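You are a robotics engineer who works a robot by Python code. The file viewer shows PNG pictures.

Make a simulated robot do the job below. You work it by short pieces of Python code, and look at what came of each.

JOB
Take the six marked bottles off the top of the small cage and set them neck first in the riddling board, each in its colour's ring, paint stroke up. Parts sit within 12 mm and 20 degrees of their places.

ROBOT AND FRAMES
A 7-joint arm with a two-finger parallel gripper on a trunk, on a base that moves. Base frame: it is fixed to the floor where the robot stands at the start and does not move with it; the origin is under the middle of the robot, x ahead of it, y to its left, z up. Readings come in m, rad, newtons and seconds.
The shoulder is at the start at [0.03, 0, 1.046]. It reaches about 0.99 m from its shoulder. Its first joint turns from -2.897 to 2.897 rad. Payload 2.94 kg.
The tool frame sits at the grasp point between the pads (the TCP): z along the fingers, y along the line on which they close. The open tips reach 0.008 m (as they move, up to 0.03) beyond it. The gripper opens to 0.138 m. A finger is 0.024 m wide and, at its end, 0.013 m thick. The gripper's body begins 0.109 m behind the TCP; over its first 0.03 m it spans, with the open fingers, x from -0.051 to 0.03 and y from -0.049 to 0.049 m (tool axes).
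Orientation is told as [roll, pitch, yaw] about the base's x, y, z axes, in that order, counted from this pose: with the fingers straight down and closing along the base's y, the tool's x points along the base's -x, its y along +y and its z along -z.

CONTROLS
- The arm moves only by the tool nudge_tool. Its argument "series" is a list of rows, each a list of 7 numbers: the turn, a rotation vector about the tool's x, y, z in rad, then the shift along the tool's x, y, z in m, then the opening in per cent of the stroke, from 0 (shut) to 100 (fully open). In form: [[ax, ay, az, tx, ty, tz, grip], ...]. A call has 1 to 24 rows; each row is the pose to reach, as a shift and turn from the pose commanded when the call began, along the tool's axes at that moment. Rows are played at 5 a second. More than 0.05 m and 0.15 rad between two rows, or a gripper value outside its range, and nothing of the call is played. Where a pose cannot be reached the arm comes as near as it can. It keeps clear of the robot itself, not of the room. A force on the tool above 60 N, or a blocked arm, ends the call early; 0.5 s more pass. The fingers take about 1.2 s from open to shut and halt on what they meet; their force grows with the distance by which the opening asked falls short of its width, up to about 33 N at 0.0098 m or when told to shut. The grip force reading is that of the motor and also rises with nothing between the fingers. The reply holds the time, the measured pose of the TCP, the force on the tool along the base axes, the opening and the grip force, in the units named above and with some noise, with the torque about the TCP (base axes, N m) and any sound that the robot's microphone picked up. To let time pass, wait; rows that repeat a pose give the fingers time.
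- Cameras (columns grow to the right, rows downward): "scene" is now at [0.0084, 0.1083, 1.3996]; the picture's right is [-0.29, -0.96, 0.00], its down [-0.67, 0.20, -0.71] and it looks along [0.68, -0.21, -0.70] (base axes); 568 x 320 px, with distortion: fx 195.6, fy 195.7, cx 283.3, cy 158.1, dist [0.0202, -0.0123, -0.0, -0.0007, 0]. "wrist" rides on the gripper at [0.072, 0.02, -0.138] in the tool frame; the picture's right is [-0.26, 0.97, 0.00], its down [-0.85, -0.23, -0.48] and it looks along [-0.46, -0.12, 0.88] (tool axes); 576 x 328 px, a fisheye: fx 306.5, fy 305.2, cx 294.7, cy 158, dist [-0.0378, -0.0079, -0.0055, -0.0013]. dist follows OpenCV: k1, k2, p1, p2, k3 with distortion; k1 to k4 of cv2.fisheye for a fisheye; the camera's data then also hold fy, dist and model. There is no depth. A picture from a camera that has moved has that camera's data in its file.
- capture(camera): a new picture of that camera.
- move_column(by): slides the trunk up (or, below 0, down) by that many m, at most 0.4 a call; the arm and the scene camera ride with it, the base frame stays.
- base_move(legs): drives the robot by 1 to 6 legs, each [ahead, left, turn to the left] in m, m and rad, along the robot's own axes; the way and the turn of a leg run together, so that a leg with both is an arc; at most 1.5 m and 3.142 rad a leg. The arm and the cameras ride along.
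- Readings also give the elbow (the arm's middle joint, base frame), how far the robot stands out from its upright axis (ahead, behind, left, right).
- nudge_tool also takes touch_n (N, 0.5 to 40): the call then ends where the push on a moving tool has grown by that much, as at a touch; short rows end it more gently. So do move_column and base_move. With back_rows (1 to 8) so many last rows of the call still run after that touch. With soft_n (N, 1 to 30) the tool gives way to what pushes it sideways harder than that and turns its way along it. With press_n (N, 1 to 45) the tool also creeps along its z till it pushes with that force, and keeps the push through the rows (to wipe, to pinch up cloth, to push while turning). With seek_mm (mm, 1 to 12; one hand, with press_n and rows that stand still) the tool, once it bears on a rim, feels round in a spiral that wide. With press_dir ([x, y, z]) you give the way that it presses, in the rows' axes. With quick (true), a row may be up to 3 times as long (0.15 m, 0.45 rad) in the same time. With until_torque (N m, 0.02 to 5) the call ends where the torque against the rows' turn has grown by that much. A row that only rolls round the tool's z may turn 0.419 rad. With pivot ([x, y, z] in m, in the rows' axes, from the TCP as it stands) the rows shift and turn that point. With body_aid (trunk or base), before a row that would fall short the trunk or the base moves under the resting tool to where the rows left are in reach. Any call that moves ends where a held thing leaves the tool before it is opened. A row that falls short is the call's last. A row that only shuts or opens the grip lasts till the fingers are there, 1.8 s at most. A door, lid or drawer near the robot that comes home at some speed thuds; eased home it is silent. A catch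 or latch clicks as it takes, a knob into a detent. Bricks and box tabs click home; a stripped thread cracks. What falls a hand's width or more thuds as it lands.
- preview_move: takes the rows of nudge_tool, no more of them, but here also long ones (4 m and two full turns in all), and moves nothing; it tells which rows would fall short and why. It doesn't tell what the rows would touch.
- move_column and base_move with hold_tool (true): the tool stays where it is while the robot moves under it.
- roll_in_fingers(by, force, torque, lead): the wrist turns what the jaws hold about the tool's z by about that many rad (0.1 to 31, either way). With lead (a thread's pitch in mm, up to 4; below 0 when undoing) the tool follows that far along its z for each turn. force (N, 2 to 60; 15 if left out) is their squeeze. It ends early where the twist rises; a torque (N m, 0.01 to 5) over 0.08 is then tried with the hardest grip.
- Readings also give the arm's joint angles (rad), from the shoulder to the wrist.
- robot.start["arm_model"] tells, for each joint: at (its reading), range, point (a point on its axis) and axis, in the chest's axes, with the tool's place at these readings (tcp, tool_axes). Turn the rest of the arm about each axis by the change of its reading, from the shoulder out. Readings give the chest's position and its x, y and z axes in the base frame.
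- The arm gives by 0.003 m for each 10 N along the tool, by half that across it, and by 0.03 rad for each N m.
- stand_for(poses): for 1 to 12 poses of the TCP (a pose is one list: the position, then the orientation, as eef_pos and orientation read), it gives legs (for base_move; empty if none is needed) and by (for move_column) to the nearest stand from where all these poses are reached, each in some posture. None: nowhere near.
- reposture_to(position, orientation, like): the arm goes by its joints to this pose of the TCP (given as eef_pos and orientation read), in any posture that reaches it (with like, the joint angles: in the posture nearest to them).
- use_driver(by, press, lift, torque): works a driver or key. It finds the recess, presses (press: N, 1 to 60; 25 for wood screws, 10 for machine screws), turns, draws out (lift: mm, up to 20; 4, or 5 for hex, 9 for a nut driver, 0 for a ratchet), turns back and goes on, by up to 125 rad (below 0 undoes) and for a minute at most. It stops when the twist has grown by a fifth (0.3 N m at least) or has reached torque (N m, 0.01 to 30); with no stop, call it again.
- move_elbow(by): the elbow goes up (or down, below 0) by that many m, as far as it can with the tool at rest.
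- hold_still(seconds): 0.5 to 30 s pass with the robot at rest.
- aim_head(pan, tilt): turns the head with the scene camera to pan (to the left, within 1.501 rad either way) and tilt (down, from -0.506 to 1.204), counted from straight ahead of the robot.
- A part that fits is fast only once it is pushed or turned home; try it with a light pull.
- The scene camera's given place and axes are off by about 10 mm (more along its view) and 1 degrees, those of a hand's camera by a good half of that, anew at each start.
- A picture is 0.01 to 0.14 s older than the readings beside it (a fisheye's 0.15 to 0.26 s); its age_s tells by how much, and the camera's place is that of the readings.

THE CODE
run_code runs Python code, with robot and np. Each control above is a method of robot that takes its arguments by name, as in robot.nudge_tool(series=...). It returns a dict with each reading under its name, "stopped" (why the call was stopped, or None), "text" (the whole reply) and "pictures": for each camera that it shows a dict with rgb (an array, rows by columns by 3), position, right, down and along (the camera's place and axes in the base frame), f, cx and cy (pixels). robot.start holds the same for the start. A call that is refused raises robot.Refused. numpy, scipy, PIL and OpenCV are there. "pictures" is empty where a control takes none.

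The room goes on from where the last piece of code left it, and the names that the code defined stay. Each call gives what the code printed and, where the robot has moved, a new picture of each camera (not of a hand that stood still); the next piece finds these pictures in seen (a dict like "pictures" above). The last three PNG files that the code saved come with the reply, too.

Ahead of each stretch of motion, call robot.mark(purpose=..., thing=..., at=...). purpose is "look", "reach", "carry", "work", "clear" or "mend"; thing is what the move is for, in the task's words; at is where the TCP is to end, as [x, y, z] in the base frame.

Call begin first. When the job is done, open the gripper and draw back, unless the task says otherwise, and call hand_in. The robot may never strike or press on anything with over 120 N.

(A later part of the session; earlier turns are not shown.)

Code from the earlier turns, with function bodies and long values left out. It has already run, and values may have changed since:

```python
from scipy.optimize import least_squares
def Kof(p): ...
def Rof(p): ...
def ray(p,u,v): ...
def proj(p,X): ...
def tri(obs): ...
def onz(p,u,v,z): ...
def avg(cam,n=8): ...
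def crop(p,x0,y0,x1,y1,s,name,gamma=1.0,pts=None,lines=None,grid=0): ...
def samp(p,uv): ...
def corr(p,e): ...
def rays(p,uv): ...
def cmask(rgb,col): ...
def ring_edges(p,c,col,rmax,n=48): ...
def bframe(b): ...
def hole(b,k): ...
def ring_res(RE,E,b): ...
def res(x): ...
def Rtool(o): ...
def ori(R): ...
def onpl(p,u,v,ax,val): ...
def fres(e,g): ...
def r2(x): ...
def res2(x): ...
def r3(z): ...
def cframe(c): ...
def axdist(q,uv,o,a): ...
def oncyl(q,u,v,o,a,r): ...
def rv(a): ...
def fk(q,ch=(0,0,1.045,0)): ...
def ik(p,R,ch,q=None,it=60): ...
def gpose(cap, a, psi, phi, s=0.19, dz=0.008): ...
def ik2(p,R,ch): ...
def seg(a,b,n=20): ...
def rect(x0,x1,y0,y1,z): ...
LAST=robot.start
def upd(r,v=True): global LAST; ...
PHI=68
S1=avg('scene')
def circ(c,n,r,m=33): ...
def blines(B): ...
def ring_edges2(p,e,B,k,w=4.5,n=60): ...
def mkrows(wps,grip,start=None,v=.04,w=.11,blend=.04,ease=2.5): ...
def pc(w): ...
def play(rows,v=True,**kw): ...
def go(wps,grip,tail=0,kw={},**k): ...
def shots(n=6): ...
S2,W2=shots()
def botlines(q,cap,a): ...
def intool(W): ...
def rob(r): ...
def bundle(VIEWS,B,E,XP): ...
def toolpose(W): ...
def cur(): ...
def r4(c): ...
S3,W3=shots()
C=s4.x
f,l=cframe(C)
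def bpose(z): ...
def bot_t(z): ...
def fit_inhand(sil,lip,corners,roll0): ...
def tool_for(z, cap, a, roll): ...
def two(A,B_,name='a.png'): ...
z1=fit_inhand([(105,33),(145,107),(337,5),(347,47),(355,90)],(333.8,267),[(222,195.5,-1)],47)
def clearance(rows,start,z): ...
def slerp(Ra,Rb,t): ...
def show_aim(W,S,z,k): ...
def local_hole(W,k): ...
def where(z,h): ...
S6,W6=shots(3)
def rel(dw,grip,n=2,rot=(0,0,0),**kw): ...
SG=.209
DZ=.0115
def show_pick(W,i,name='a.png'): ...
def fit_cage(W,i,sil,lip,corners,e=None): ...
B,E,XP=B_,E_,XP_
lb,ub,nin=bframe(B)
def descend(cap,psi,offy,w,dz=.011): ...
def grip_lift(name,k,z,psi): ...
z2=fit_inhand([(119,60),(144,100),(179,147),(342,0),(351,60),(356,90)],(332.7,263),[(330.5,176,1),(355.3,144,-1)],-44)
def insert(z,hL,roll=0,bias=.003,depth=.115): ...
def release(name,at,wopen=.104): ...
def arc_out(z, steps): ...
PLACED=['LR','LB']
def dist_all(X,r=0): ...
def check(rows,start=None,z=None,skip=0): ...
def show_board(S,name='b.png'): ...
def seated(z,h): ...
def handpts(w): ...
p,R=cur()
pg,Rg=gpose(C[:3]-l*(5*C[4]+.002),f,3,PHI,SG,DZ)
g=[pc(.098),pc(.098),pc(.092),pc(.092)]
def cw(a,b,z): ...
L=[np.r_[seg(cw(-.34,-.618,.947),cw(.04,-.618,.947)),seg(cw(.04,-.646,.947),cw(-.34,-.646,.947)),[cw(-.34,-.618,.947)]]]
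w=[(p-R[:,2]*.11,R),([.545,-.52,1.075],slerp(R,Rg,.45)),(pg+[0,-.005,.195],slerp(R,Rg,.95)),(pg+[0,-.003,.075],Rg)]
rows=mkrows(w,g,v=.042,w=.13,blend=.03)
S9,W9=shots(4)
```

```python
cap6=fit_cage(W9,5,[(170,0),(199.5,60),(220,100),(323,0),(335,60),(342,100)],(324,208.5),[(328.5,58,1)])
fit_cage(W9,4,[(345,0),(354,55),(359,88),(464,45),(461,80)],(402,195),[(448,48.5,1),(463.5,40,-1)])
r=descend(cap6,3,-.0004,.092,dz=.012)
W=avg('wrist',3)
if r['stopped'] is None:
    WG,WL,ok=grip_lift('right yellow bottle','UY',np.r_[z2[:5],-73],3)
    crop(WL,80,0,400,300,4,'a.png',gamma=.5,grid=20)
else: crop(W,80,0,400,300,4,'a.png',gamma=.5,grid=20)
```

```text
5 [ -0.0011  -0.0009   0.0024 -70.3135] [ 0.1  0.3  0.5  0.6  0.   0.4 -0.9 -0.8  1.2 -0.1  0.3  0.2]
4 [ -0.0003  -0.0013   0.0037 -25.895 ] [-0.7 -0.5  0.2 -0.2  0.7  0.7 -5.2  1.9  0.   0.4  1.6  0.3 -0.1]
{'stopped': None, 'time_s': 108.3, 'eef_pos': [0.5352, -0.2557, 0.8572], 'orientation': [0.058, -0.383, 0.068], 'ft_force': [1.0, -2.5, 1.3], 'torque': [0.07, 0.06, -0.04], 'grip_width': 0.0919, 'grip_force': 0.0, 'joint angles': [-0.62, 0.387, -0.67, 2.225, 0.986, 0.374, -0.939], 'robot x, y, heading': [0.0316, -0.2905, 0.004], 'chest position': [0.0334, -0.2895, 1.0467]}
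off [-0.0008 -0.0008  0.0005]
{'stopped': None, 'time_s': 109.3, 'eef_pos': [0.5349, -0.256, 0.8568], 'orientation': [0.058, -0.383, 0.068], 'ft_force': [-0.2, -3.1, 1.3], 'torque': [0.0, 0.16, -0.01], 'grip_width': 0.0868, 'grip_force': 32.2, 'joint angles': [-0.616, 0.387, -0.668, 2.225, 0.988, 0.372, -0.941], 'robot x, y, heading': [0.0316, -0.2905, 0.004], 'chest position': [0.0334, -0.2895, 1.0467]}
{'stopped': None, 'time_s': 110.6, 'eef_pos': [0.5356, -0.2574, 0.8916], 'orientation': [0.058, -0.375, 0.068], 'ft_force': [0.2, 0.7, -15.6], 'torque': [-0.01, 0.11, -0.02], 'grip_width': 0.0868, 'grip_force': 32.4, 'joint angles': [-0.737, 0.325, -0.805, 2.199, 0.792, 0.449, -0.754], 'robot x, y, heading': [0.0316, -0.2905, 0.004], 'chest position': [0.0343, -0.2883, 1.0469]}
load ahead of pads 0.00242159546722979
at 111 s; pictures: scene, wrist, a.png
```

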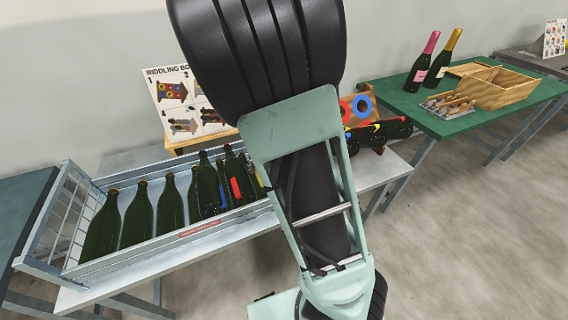

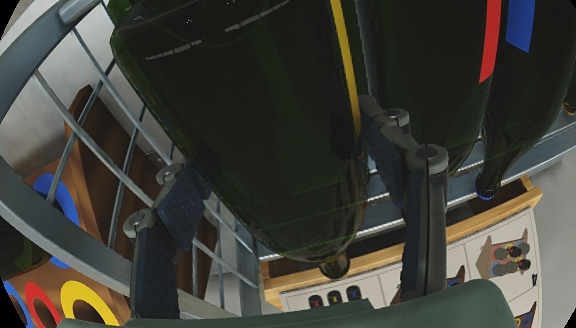

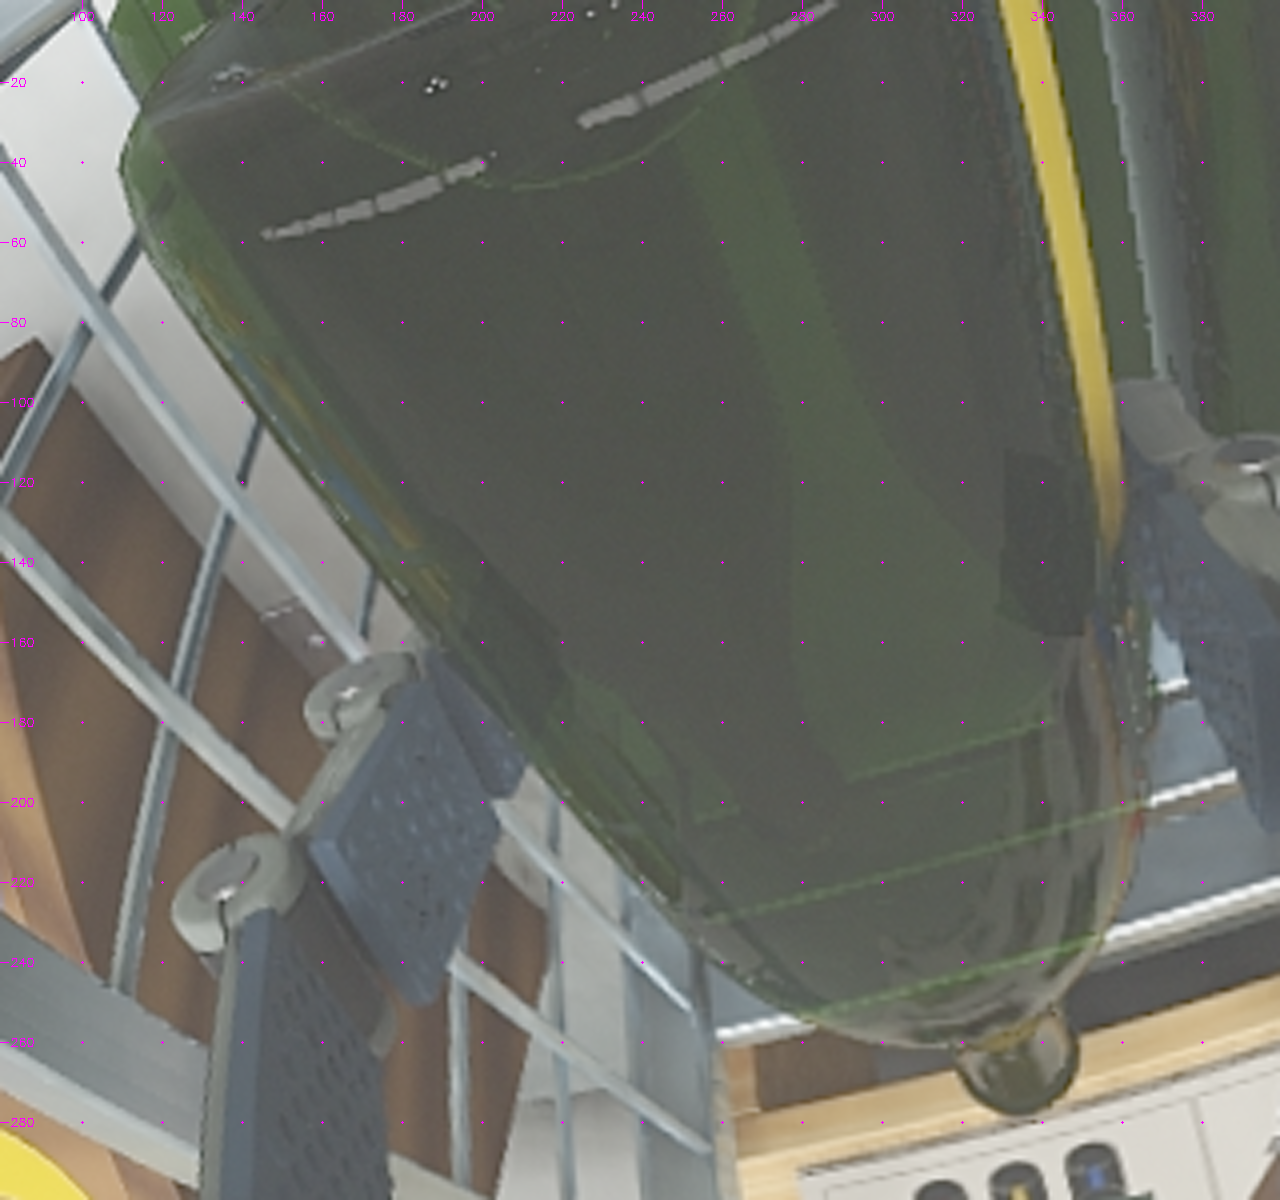

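```python
z4=fit_inhand([(116,63),(141,100),(177,148),(341,0),(352,60),(357,90)],(334,262.8),[(356.5,144,1)],-73)
INCAGE=[3,4]
pp,Rp=tool_for(z4,hole(B,'UY')-nin*.025,nin,-2);p,R=cur();print(pp,ori(Rp))
pm=np.array([.45,-.255,1.12]);Rm=slerp(R,Rp,.45)
w1=[(p+[-.015,0,.12],slerp(R,Rp,.04)),(pm,Rm)]
rows=mkrows(w1,0,v=.04,w=.11);check(rows,z=z4,skip=2);print(robot.preview_move(series=rows)['text'])
pb=pm+[.065,-.26,0]
check(mkrows([(pb,Rm)],0,start=(pm,Rm)),start=(pm,Rm),z=z4)
check(mkrows([(pp,Rp)],0,start=(pb,Rm)),start=(pb,Rm),z=z4)
check(mkrows([(pp+nin*.135,Rp)],pc(.1),start=(pp,Rp)),start=(pp,Rp))
crop(corr(S3,E['s']),0,0,568,320,2,'a.png',lines=[rect(0,.401,-.833,-.267,0.)])
```

```text
phi 67.9 yaw 0.4 roll -71.4  crosses pad centre line at s=0.2086 z=0.0115 y=-0.0003 [ 0.7 -0.3  0.5 -0.1  0.1  0.1  0.1 -0.1  0.1 -0.4  0.1  0.4 -0. ]
[ 0.5113 -0.5557  1.0948] [ 0.9653  0.5222 -0.3193]
10 rows {('hand', 4): (0.0357, 2.0), ('hand', 'wall'): (0.0313, 2.0), ('bottle', 4): (0.0415, 2.0)}
every row is in reach
9 rows {('bottle', 'board'): (0.0202, 9.0)}
9 rows {('hand', 'LB'): (0.0372, 9.0), ('bottle', 'LB'): (0.0383, 9.0), ('bottle', 'board'): (-0.0025, 9.0)}
6 rows {('hand', 'LB'): (0.0193, 2.5), ('hand', 'LY'): (0.0489, 2.75)}
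at 111 s; pictures: scene, wrist, a.png
```

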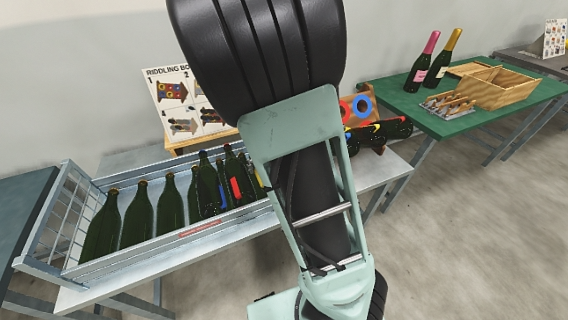

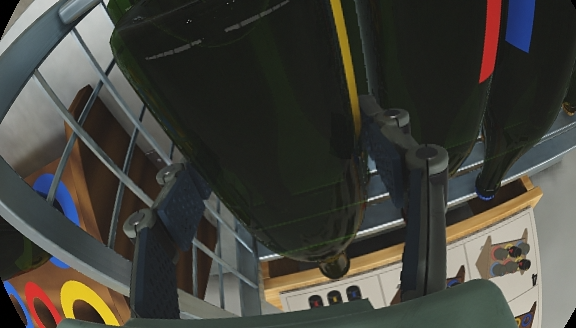

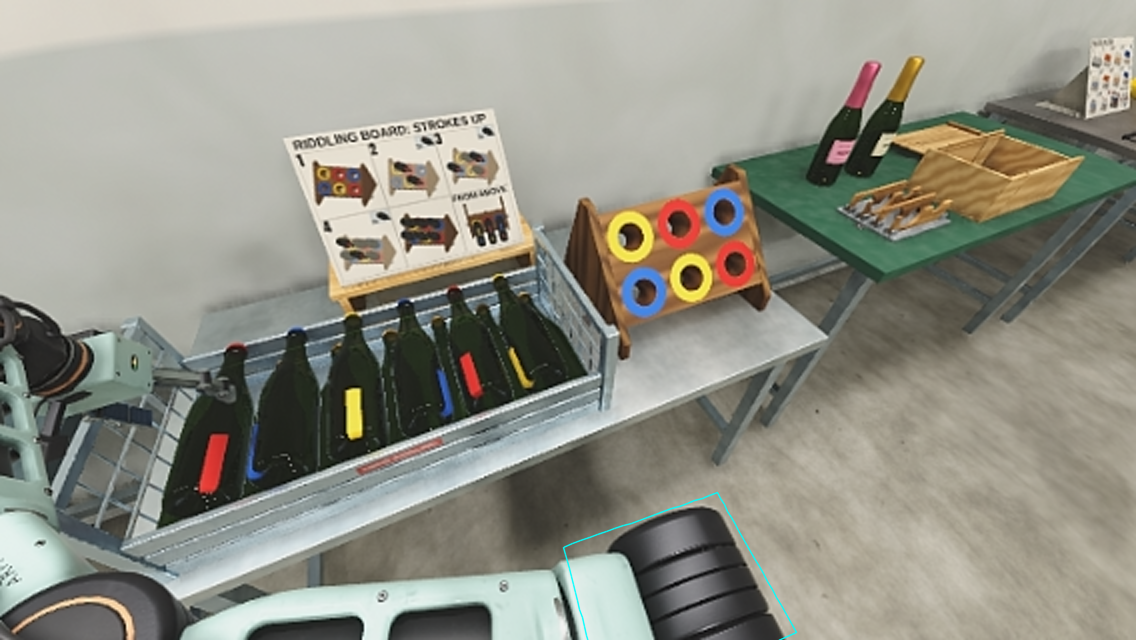

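```python
pm=np.array([.44,-.255,1.135])
go([(p+[-.015,0,.12],slerp(R,Rp,.04)),(pm,Rm)],0,v=.04,w=.11)
r=upd(robot.base_move(legs=[[.062,-.26,0]]))
W=avg('wrist',3);print(LAST['elbow'])
crop(corr(W,E['w']),0,0,576,328,2,'a.png',gamma=.7,lines=blines(B))
rows=mkrows([(pp,Rp)],0);check(rows,z=z4);print(robot.preview_move(series=rows+mkrows([(pp+nin*.135,Rp)],0)[-1:])['text'])
```

```text
{'stopped': None, 'time_s': 113.4, 'eef_pos': [0.4418, -0.253, 1.1341], 'orientation': [0.509, -0.019, -0.203], 'ft_force': [-0.9, 0.4, -14.9], 'torque': [-0.06, 0.07, -0.02], 'grip_width': 0.0868, 'grip_force': 32.4, 'joint angles': [-1.033, -0.213, -1.131, 1.843, 0.319, 1.325, 0.033], 'robot x, y, heading': [0.0316, -0.2905, 0.004], 'chest position': [0.0341, -0.2882, 1.0467]}
{'stopped': None, 'time_s': 116.1, 'eef_pos': [0.5047, -0.5148, 1.1338], 'orientation': [0.511, -0.019, -0.204], 'ft_force': [-0.3, -1.5, -15.0], 'torque': [-0.03, 0.05, 0.01], 'grip_width': 0.0868, 'grip_force': 32.3, 'joint angles': [-1.035, -0.213, -1.133, 1.843, 0.321, 1.325, 0.031], 'robot x, y, heading': [0.0947, -0.5442, -0.001], 'chest position': [0.0971, -0.5475, 1.0458]}
[0.1207, -0.6158, 1.4019]
9 rows {('hand', 'LB'): (0.0372, 9.0), ('bottle', 'LB'): (0.0383, 9.0), ('bottle', 'board'): (-0.0025, 9.0)}
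every row is in reach
at 116 s; pictures: scene, wrist, a.png
```

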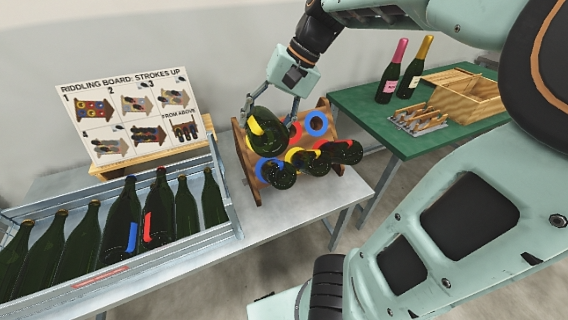

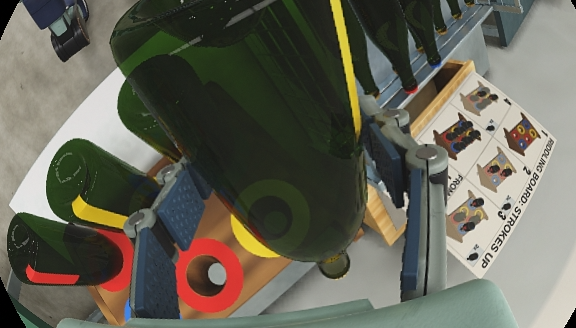

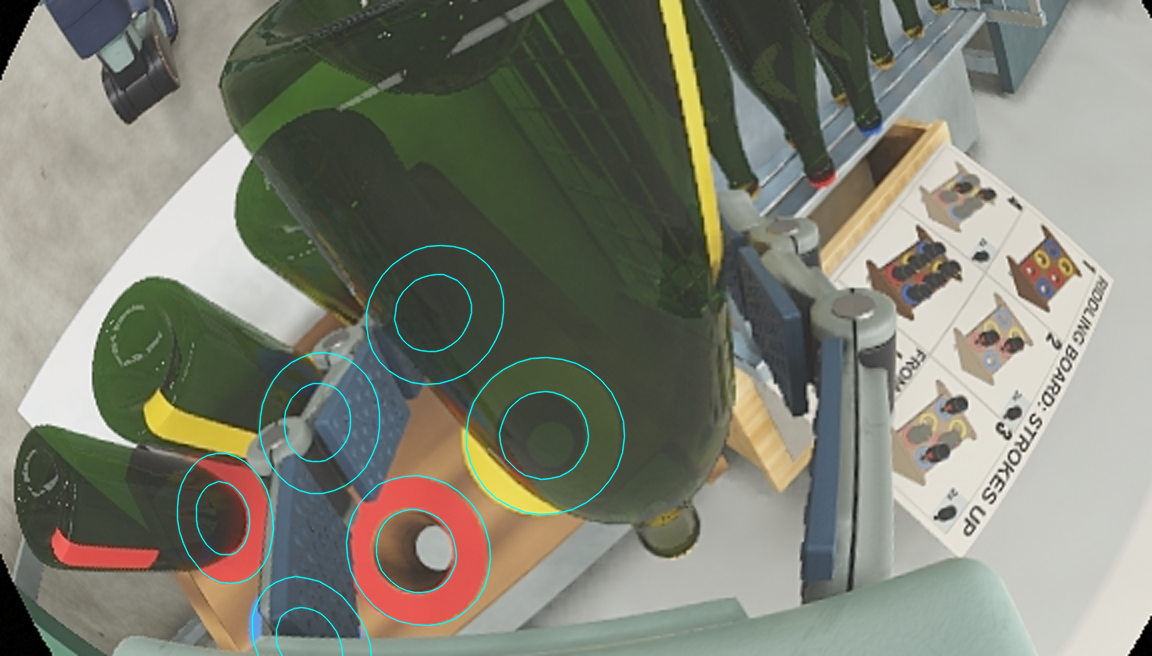

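```python
go([(pp,Rp)],0,tail=2)
S,W=shots(3);show_aim(W,S,z4,'UY');hL=local_hole(W,'UY');print(LAST['elbow'])
```

```text
{'stopped': None, 'time_s': 118.4, 'eef_pos': [0.5128, -0.5525, 1.0936], 'orientation': [0.954, 0.52, -0.319], 'ft_force': [0.0, 0.9, -15.5], 'torque': [-0.14, 0.02, 0.02], 'grip_width': 0.0868, 'grip_force': 32.3, 'joint angles': [-0.204, 0.461, -0.97, 1.801, 1.021, 1.976, -0.342], 'robot x, y, heading': [0.0946, -0.5437, -0.001], 'chest position': [0.0986, -0.5456, 1.0467]}
cap rel hole (left,up,in) [ 0.001  -0.0016 -0.0235] axis [-0.0037 -0.0011  1.    ]
ring offset [ 0.0025 -0.0026] 31 30 0.21
[0.3075, -0.539, 1.3626]
at 118 s; pictures: scene, wrist, a.png, b.png, c.png
```

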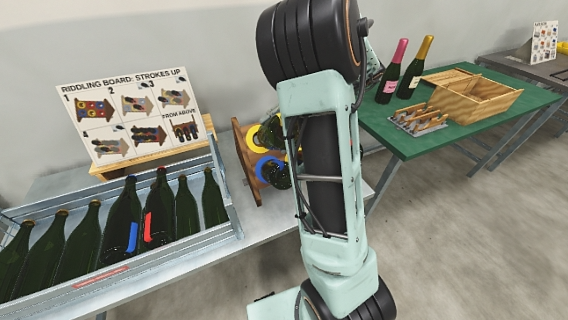

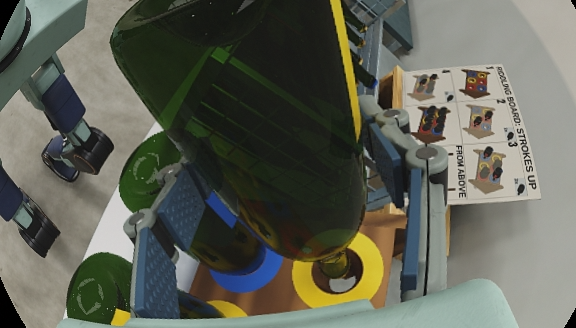

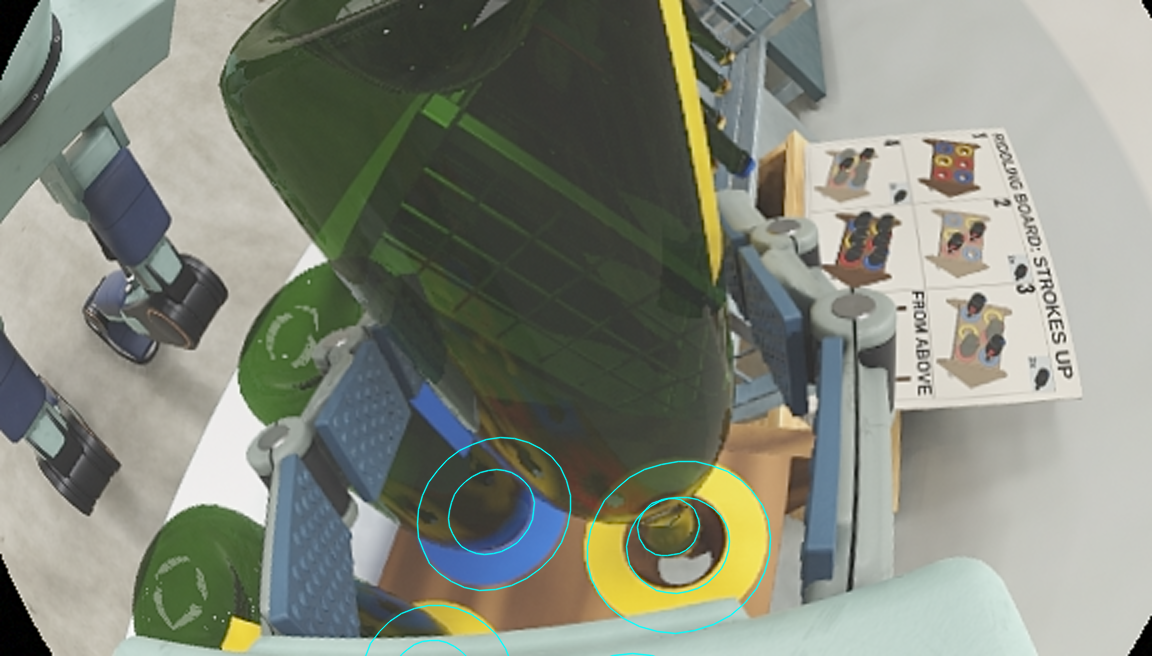

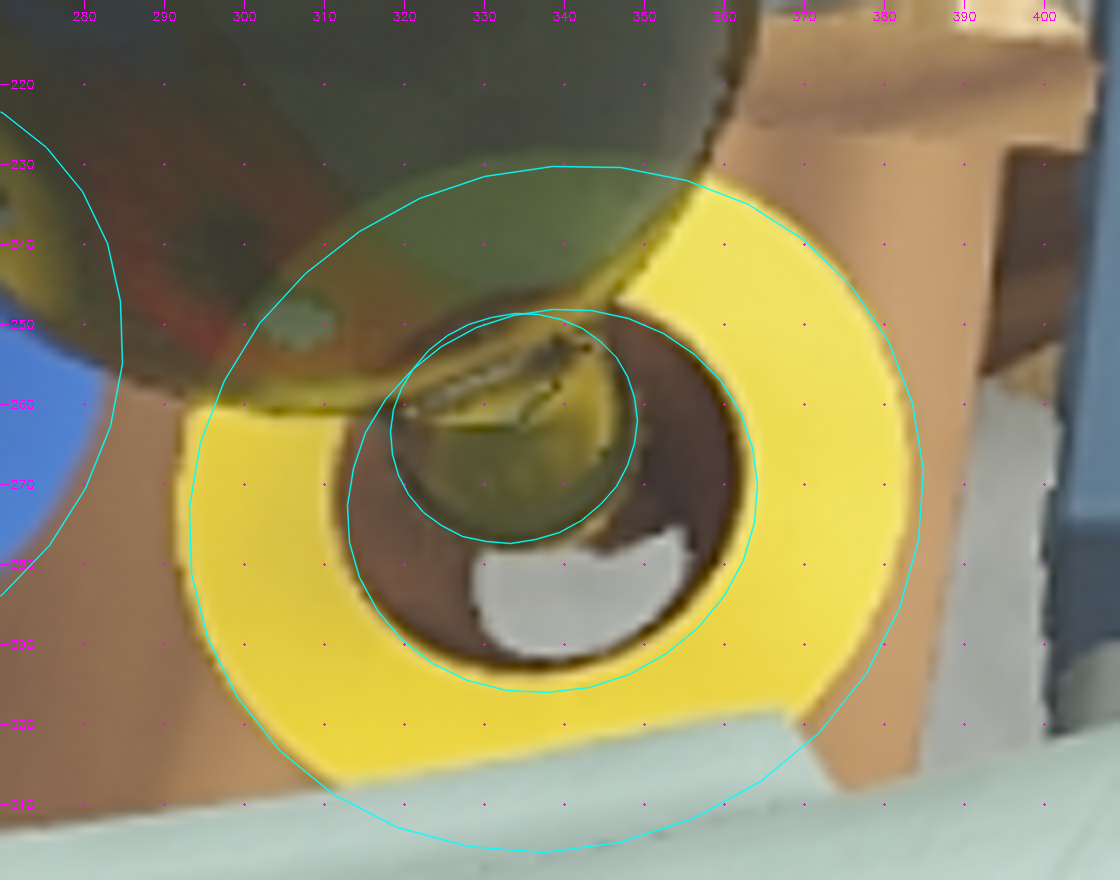

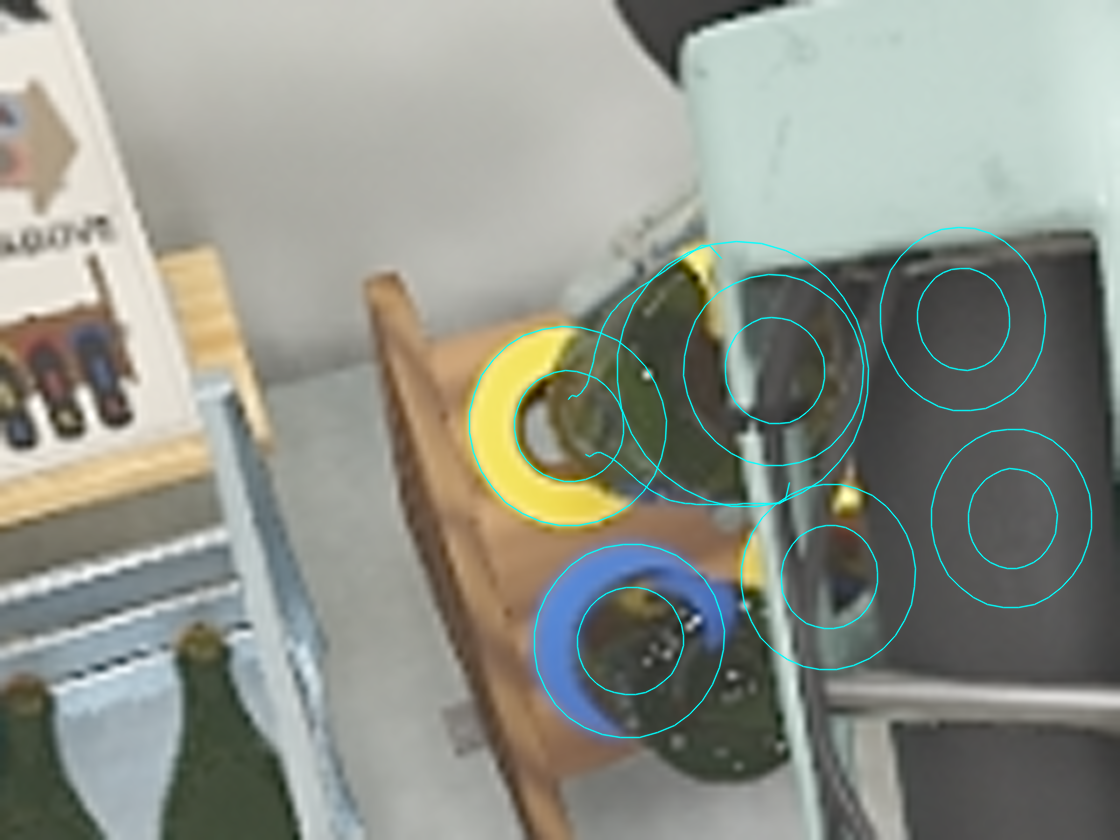

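```python
insert(z4,hL,roll=-2,bias=.002)
def seated(z,h):
    p,R=cur();d=(p+R@bot_t(z)[0]-h)@nin;F=np.array(bframe(B))@(np.array(LAST['ft_force'])+[0,0,15.6])
    return LAST['stopped'] is not None and .1065<d<.114 and np.hypot(F[0],F[1])<4
p,R=cur()
if seated(z4,hL): release('right yellow bottle',p-R[:,2]*.1,.104)
S,W=shots(3);crop(W,0,0,576,328,2,'a.png',gamma=.7);show_board(S);print(LAST['elbow'])
```

```text
{'stopped': "stopped in row 16: the force on the tool changed by as much as was asked; the commanded pose now lies on the row's line, as far along as the tool got", 'time_s': 124.7, 'eef_pos': [0.6104, -0.5413, 1.0104], 'orientation': [0.969, 0.528, -0.314], 'ft_force': [-0.2, -2.2, -11.9], 'torque': [-0.09, 0.13, 0.06], 'grip_width': 0.0868, 'grip_force': 32.8, 'joint angles': [0.061, 0.681, -0.552, 1.576, 1.119, 1.812, -0.272], 'robot x, y, heading': [0.0947, -0.5437, -0.001], 'chest position': [0.0969, -0.5479, 1.0453]}
cap [0.0001 0.0017 0.1039] axis [ 0.004  -0.0033  1.    ] F [-2.2 -9.4  7.3] T [ 0.1385 -0.0031 -0.097 ]
[0.3741, -0.5787, 1.3054]
at 125 s; pictures: scene, wrist, a.png, b.png
```

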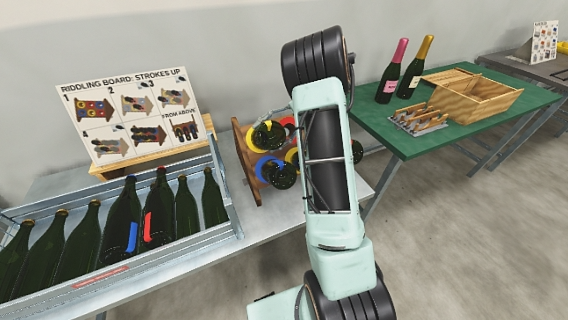

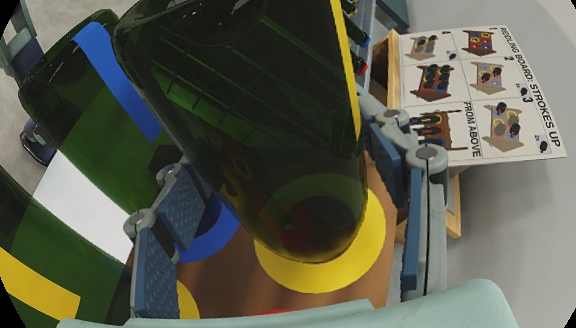

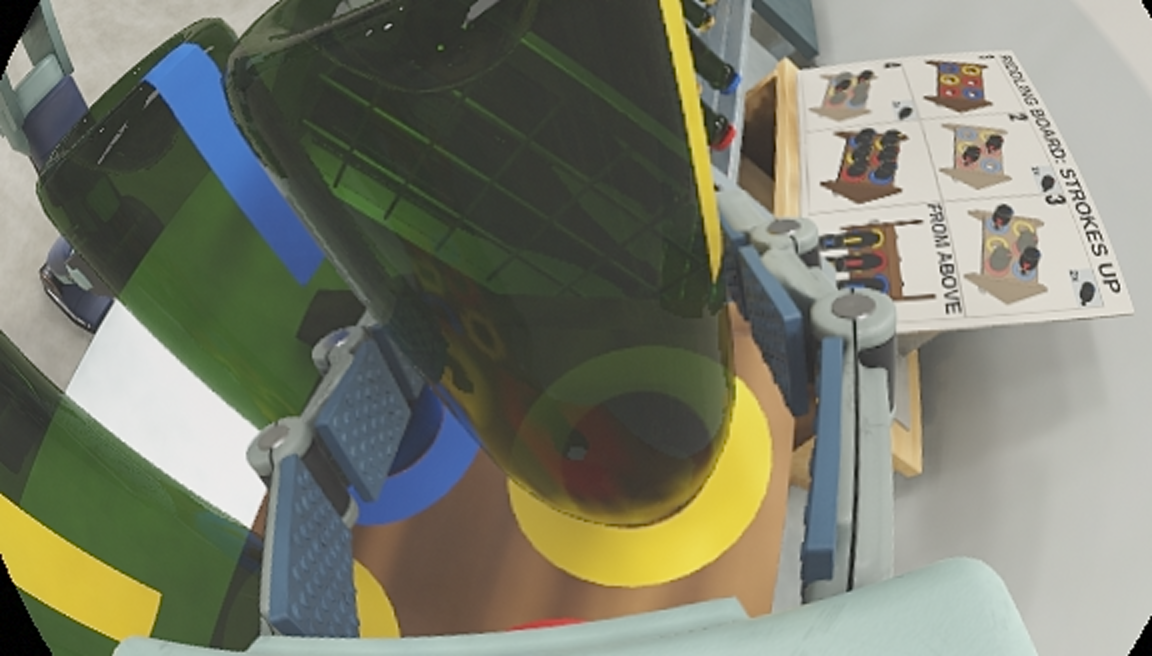

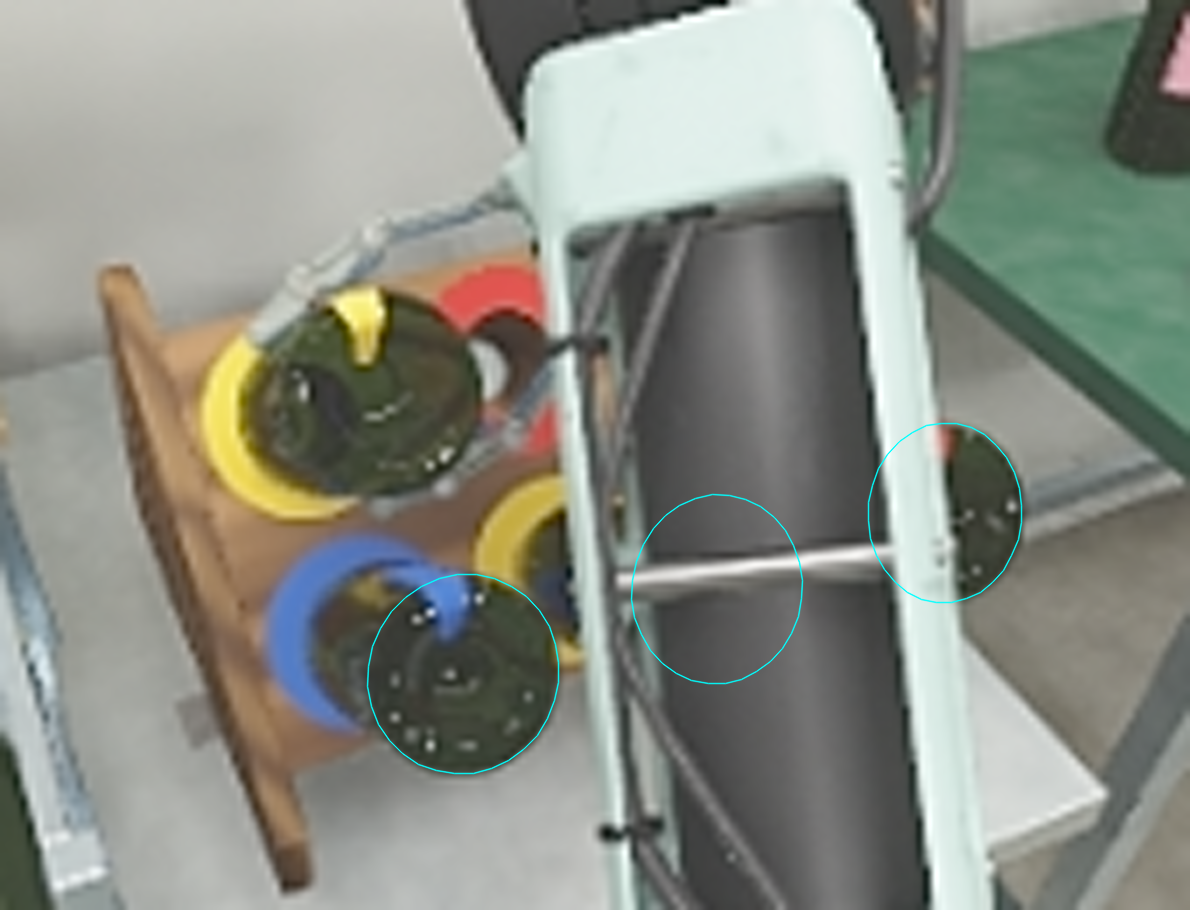

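```python
rel(-lb*.001+ub*.001+nin*.008,0,n=3,touch_n=10)
where(z4,hL)
W=avg('wrist',3)
def ring_depth(W,k,z):
    Bl=B.copy();I,O=ring_edges2(W,E['w'],Bl,k,w=9)
    def r(d):
        b=B.copy();b[:3]+=lb*d[0]+ub*d[1]+nin*d[2];return ring_res([(W,'w',k,np.zeros((0,2)),O)],E,b)
    s=least_squares(r,[0,0,0],loss='soft_l1');p,R=toolpose(W);print('depth by ring',(p+R@bot_t(z)[0]-hole(B,k))@nin-s.x[2],len(O),s.x)
ring_depth(W,'UY',z4);ring_depth(W6,'LR',z1)
crop(W,0,0,576,328,2,'a.png',gamma=.7)
```

```text
{'stopped': "stopped in row 4: the force on the tool changed by as much as was asked; the commanded pose now lies on the row's line, as far along as the tool got", 'time_s': 125.9, 'eef_pos': [0.6107, -0.5417, 1.0104], 'orientation': [0.972, 0.531, -0.312], 'ft_force': [-3.1, -1.3, -12.6], 'torque': [-0.1, 0.13, 0.07], 'grip_width': 0.0868, 'grip_force': 32.1, 'joint angles': [0.066, 0.686, -0.548, 1.569, 1.119, 1.815, -0.269], 'robot x, y, heading': [0.0947, -0.5437, -0.001], 'chest position': [0.0966, -0.5477, 1.0453]}
cap [0.0012 0.0011 0.1048] axis [ 0.0086 -0.0061  0.9999] F [ -1.  -11.7   5.6] T [ 0.1395 -0.0018 -0.1111]
depth by ring 0.10417075005271999 21 [ 0.0021 -0.0008  0.0006]
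depth by ring 0.10839752576163568 31 [-0.0005 -0.0005  0.0003]
at 126 s; pictures: scene, wrist, a.png
```

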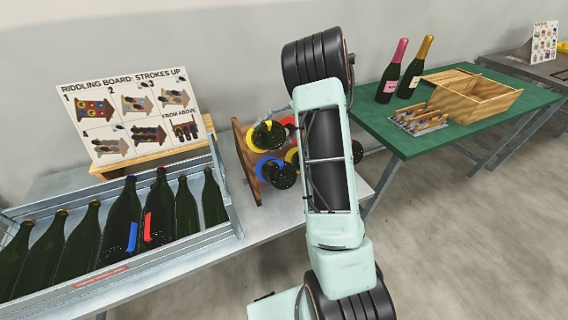

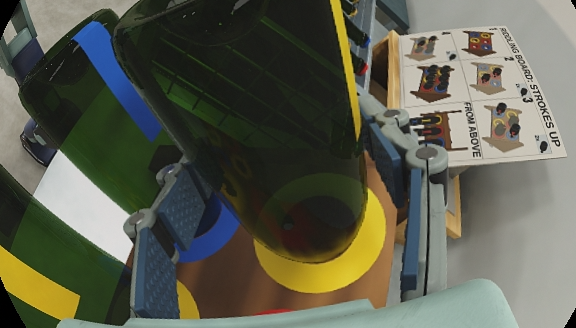

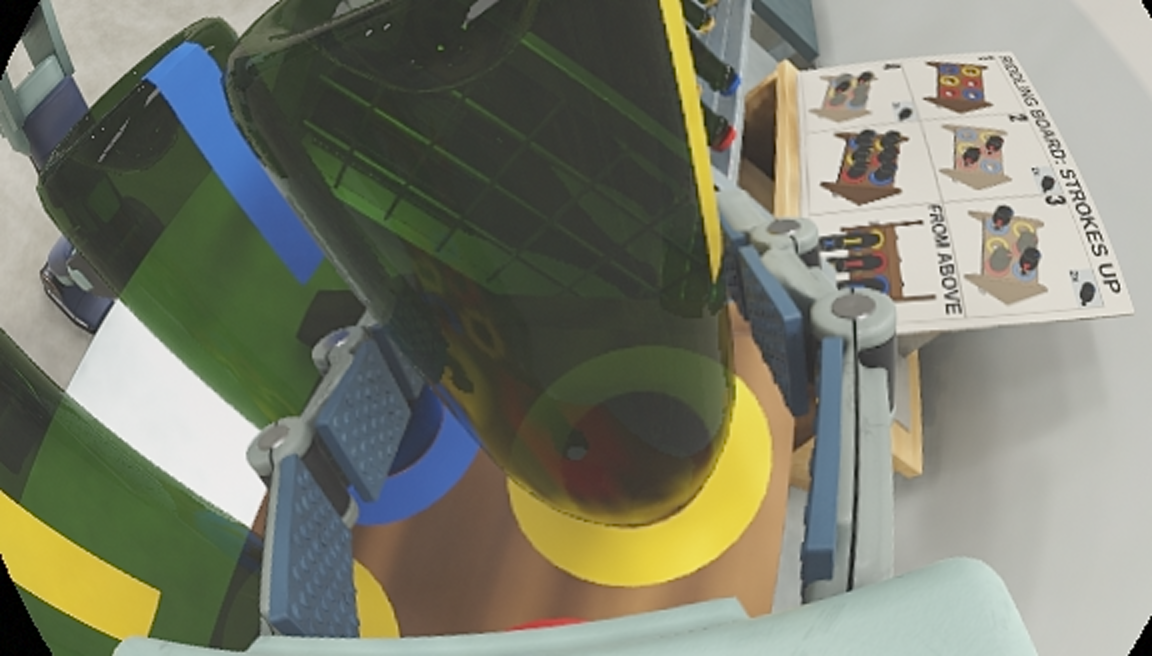

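```python
p,R=cur();release('right yellow bottle',p-R[:,2]*.1,.104);PLACED.append('UY')
W7=avg('wrist',3);two(W,W7)
pg,Rg=gpose(C[:3]-l*(3*C[4]+.001),f,-3,66,SG,DZ)
wa=arc_out(z4,[(-10,-5,.04),(-32,-14,.105)]);R=wa[-1][1];print([(a,ori(b)) for a,b in wa])
w=wa+[([.575,-.52,1.185],slerp(R,Rg,.35)),([.53,-.36,1.15],slerp(R,Rg,.75)),(pg+[0,-.06,.14],Rg),(pg+[0,.004,.075],Rg)]
g=[pc(.104),pc(.104),pc(.092),pc(.092)]
rows=mkrows(w,g,v=.046,w=.13,blend=.03);check(rows);check(rows,skip=5);print(robot.preview_move(series=rows[:24])['text'])
```

```text
{'stopped': None, 'time_s': 127.2, 'eef_pos': [0.6123, -0.5409, 1.0104], 'orientation': [0.977, 0.53, -0.308], 'ft_force': [0.4, -0.6, -0.8], 'torque': [-0.02, 0.01, -0.01], 'grip_width': 0.1038, 'grip_force': 0.1, 'joint angles': [0.068, 0.693, -0.545, 1.564, 1.122, 1.815, -0.271], 'robot x, y, heading': [0.0946, -0.5437, -0.001], 'chest position': [0.0964, -0.5468, 1.0457]}
[(array([ 0.6126, -0.572 ,  1.0359]), array([ 0.8056,  0.4195, -0.3381])), (array([ 0.6133, -0.5903,  1.1043]), array([ 0.496 ,  0.173 , -0.2712]))]
22 rows {('hand', 'LB'): (0.0164, 0.0), ('hand', 'LY'): (0.0469, 0.0), ('hand', 'UY'): (0.0055, 1.75), ('hand', 3): (0.0306, 22.0), ('hand', 4): (0.0363, 22.0)}
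22 rows {('hand', 'UY'): (0.0274, 5.0), ('hand', 3): (0.0306, 22.0), ('hand', 4): (0.0363, 22.0)}
every row is in reach
at 127 s; pictures: scene, wrist, a.png
```

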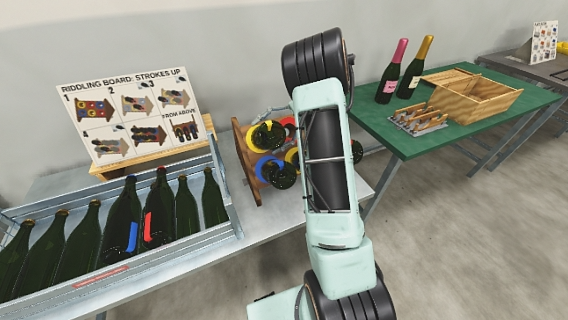

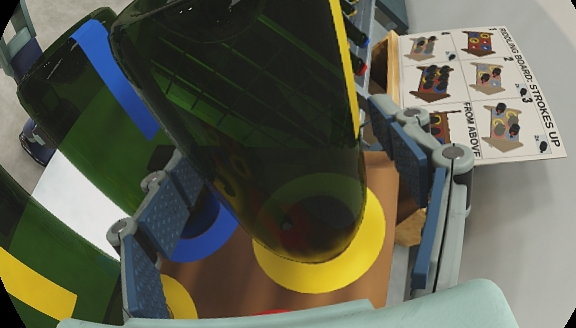

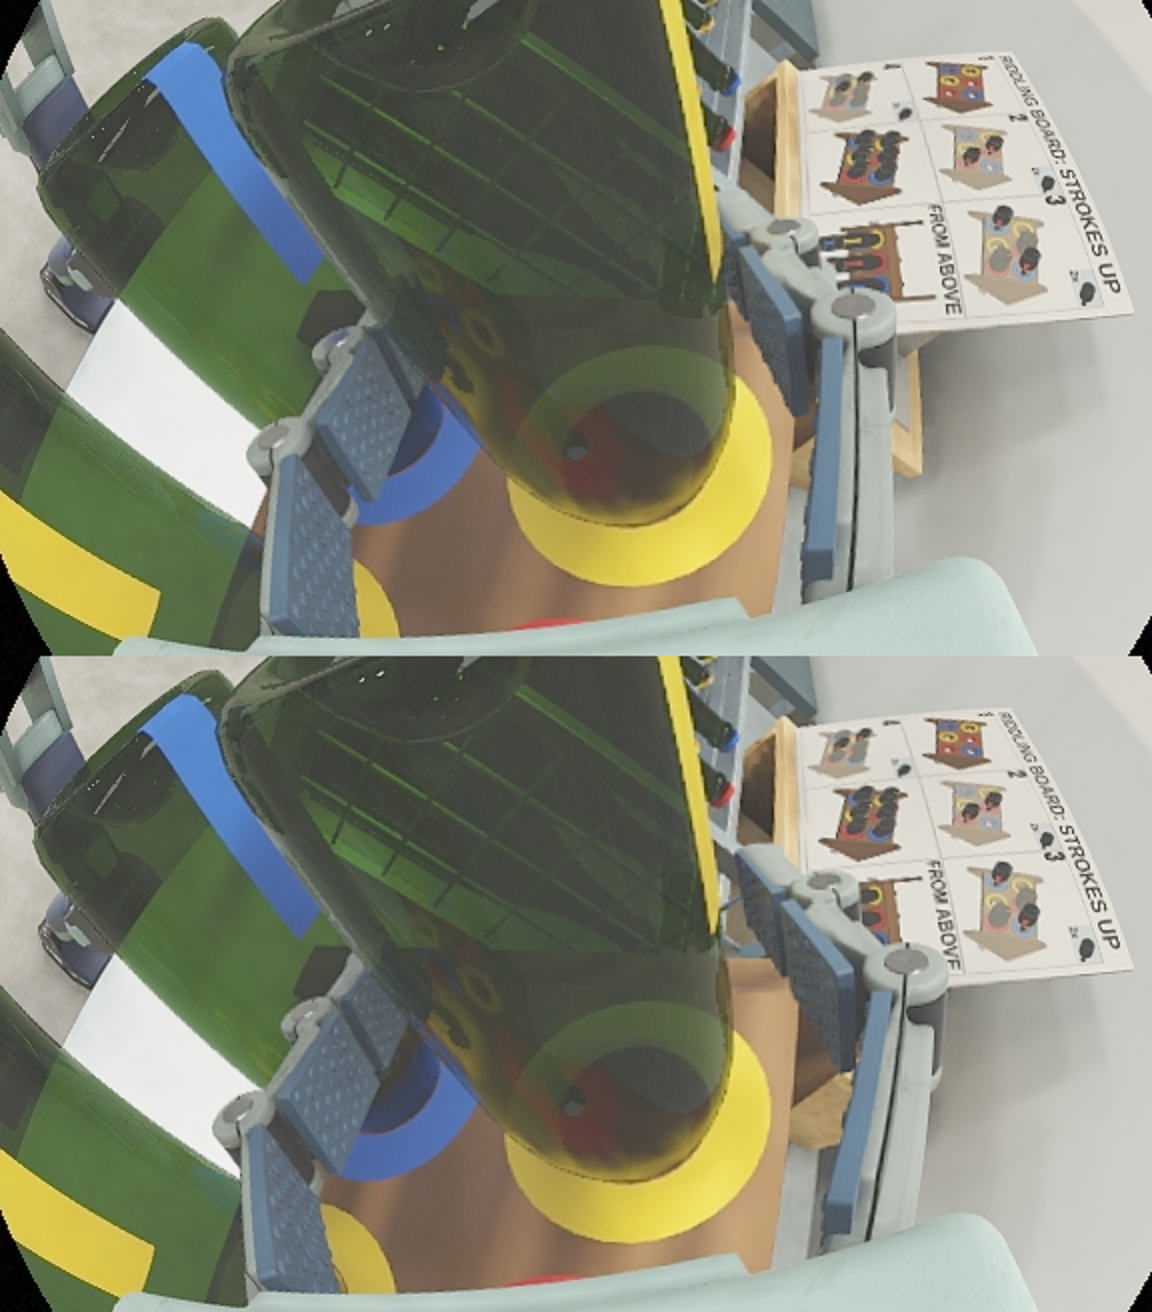

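```python
robot.mark(purpose='reach',thing='second blue bottle',at=pg.round(3).tolist())
go(w,g,v=.046,w=.13,blend=.03,tail=2)
S9,W9=shots(4);print(LAST['elbow'])
show_pick(W9,3);show_board(S9)
```

```text
{'stopped': None, 'time_s': 132.1, 'eef_pos': [0.5112, -0.044, 0.929], 'orientation': [-0.059, -0.415, 0.118], 'ft_force': [0.0, 0.0, -0.5], 'torque': [0.01, 0.0, 0.02], 'grip_width': 0.0937, 'grip_force': 0.0, 'joint angles': [-1.159, 0.668, -0.133, 1.384, -0.363, 0.925, 1.15], 'robot x, y, heading': [0.0946, -0.5437, -0.001], 'chest position': [0.0963, -0.5468, 1.0452]}
[0.2308, -0.323, 1.3081]
at 132 s; pictures: scene, wrist, a.png, b.png
```

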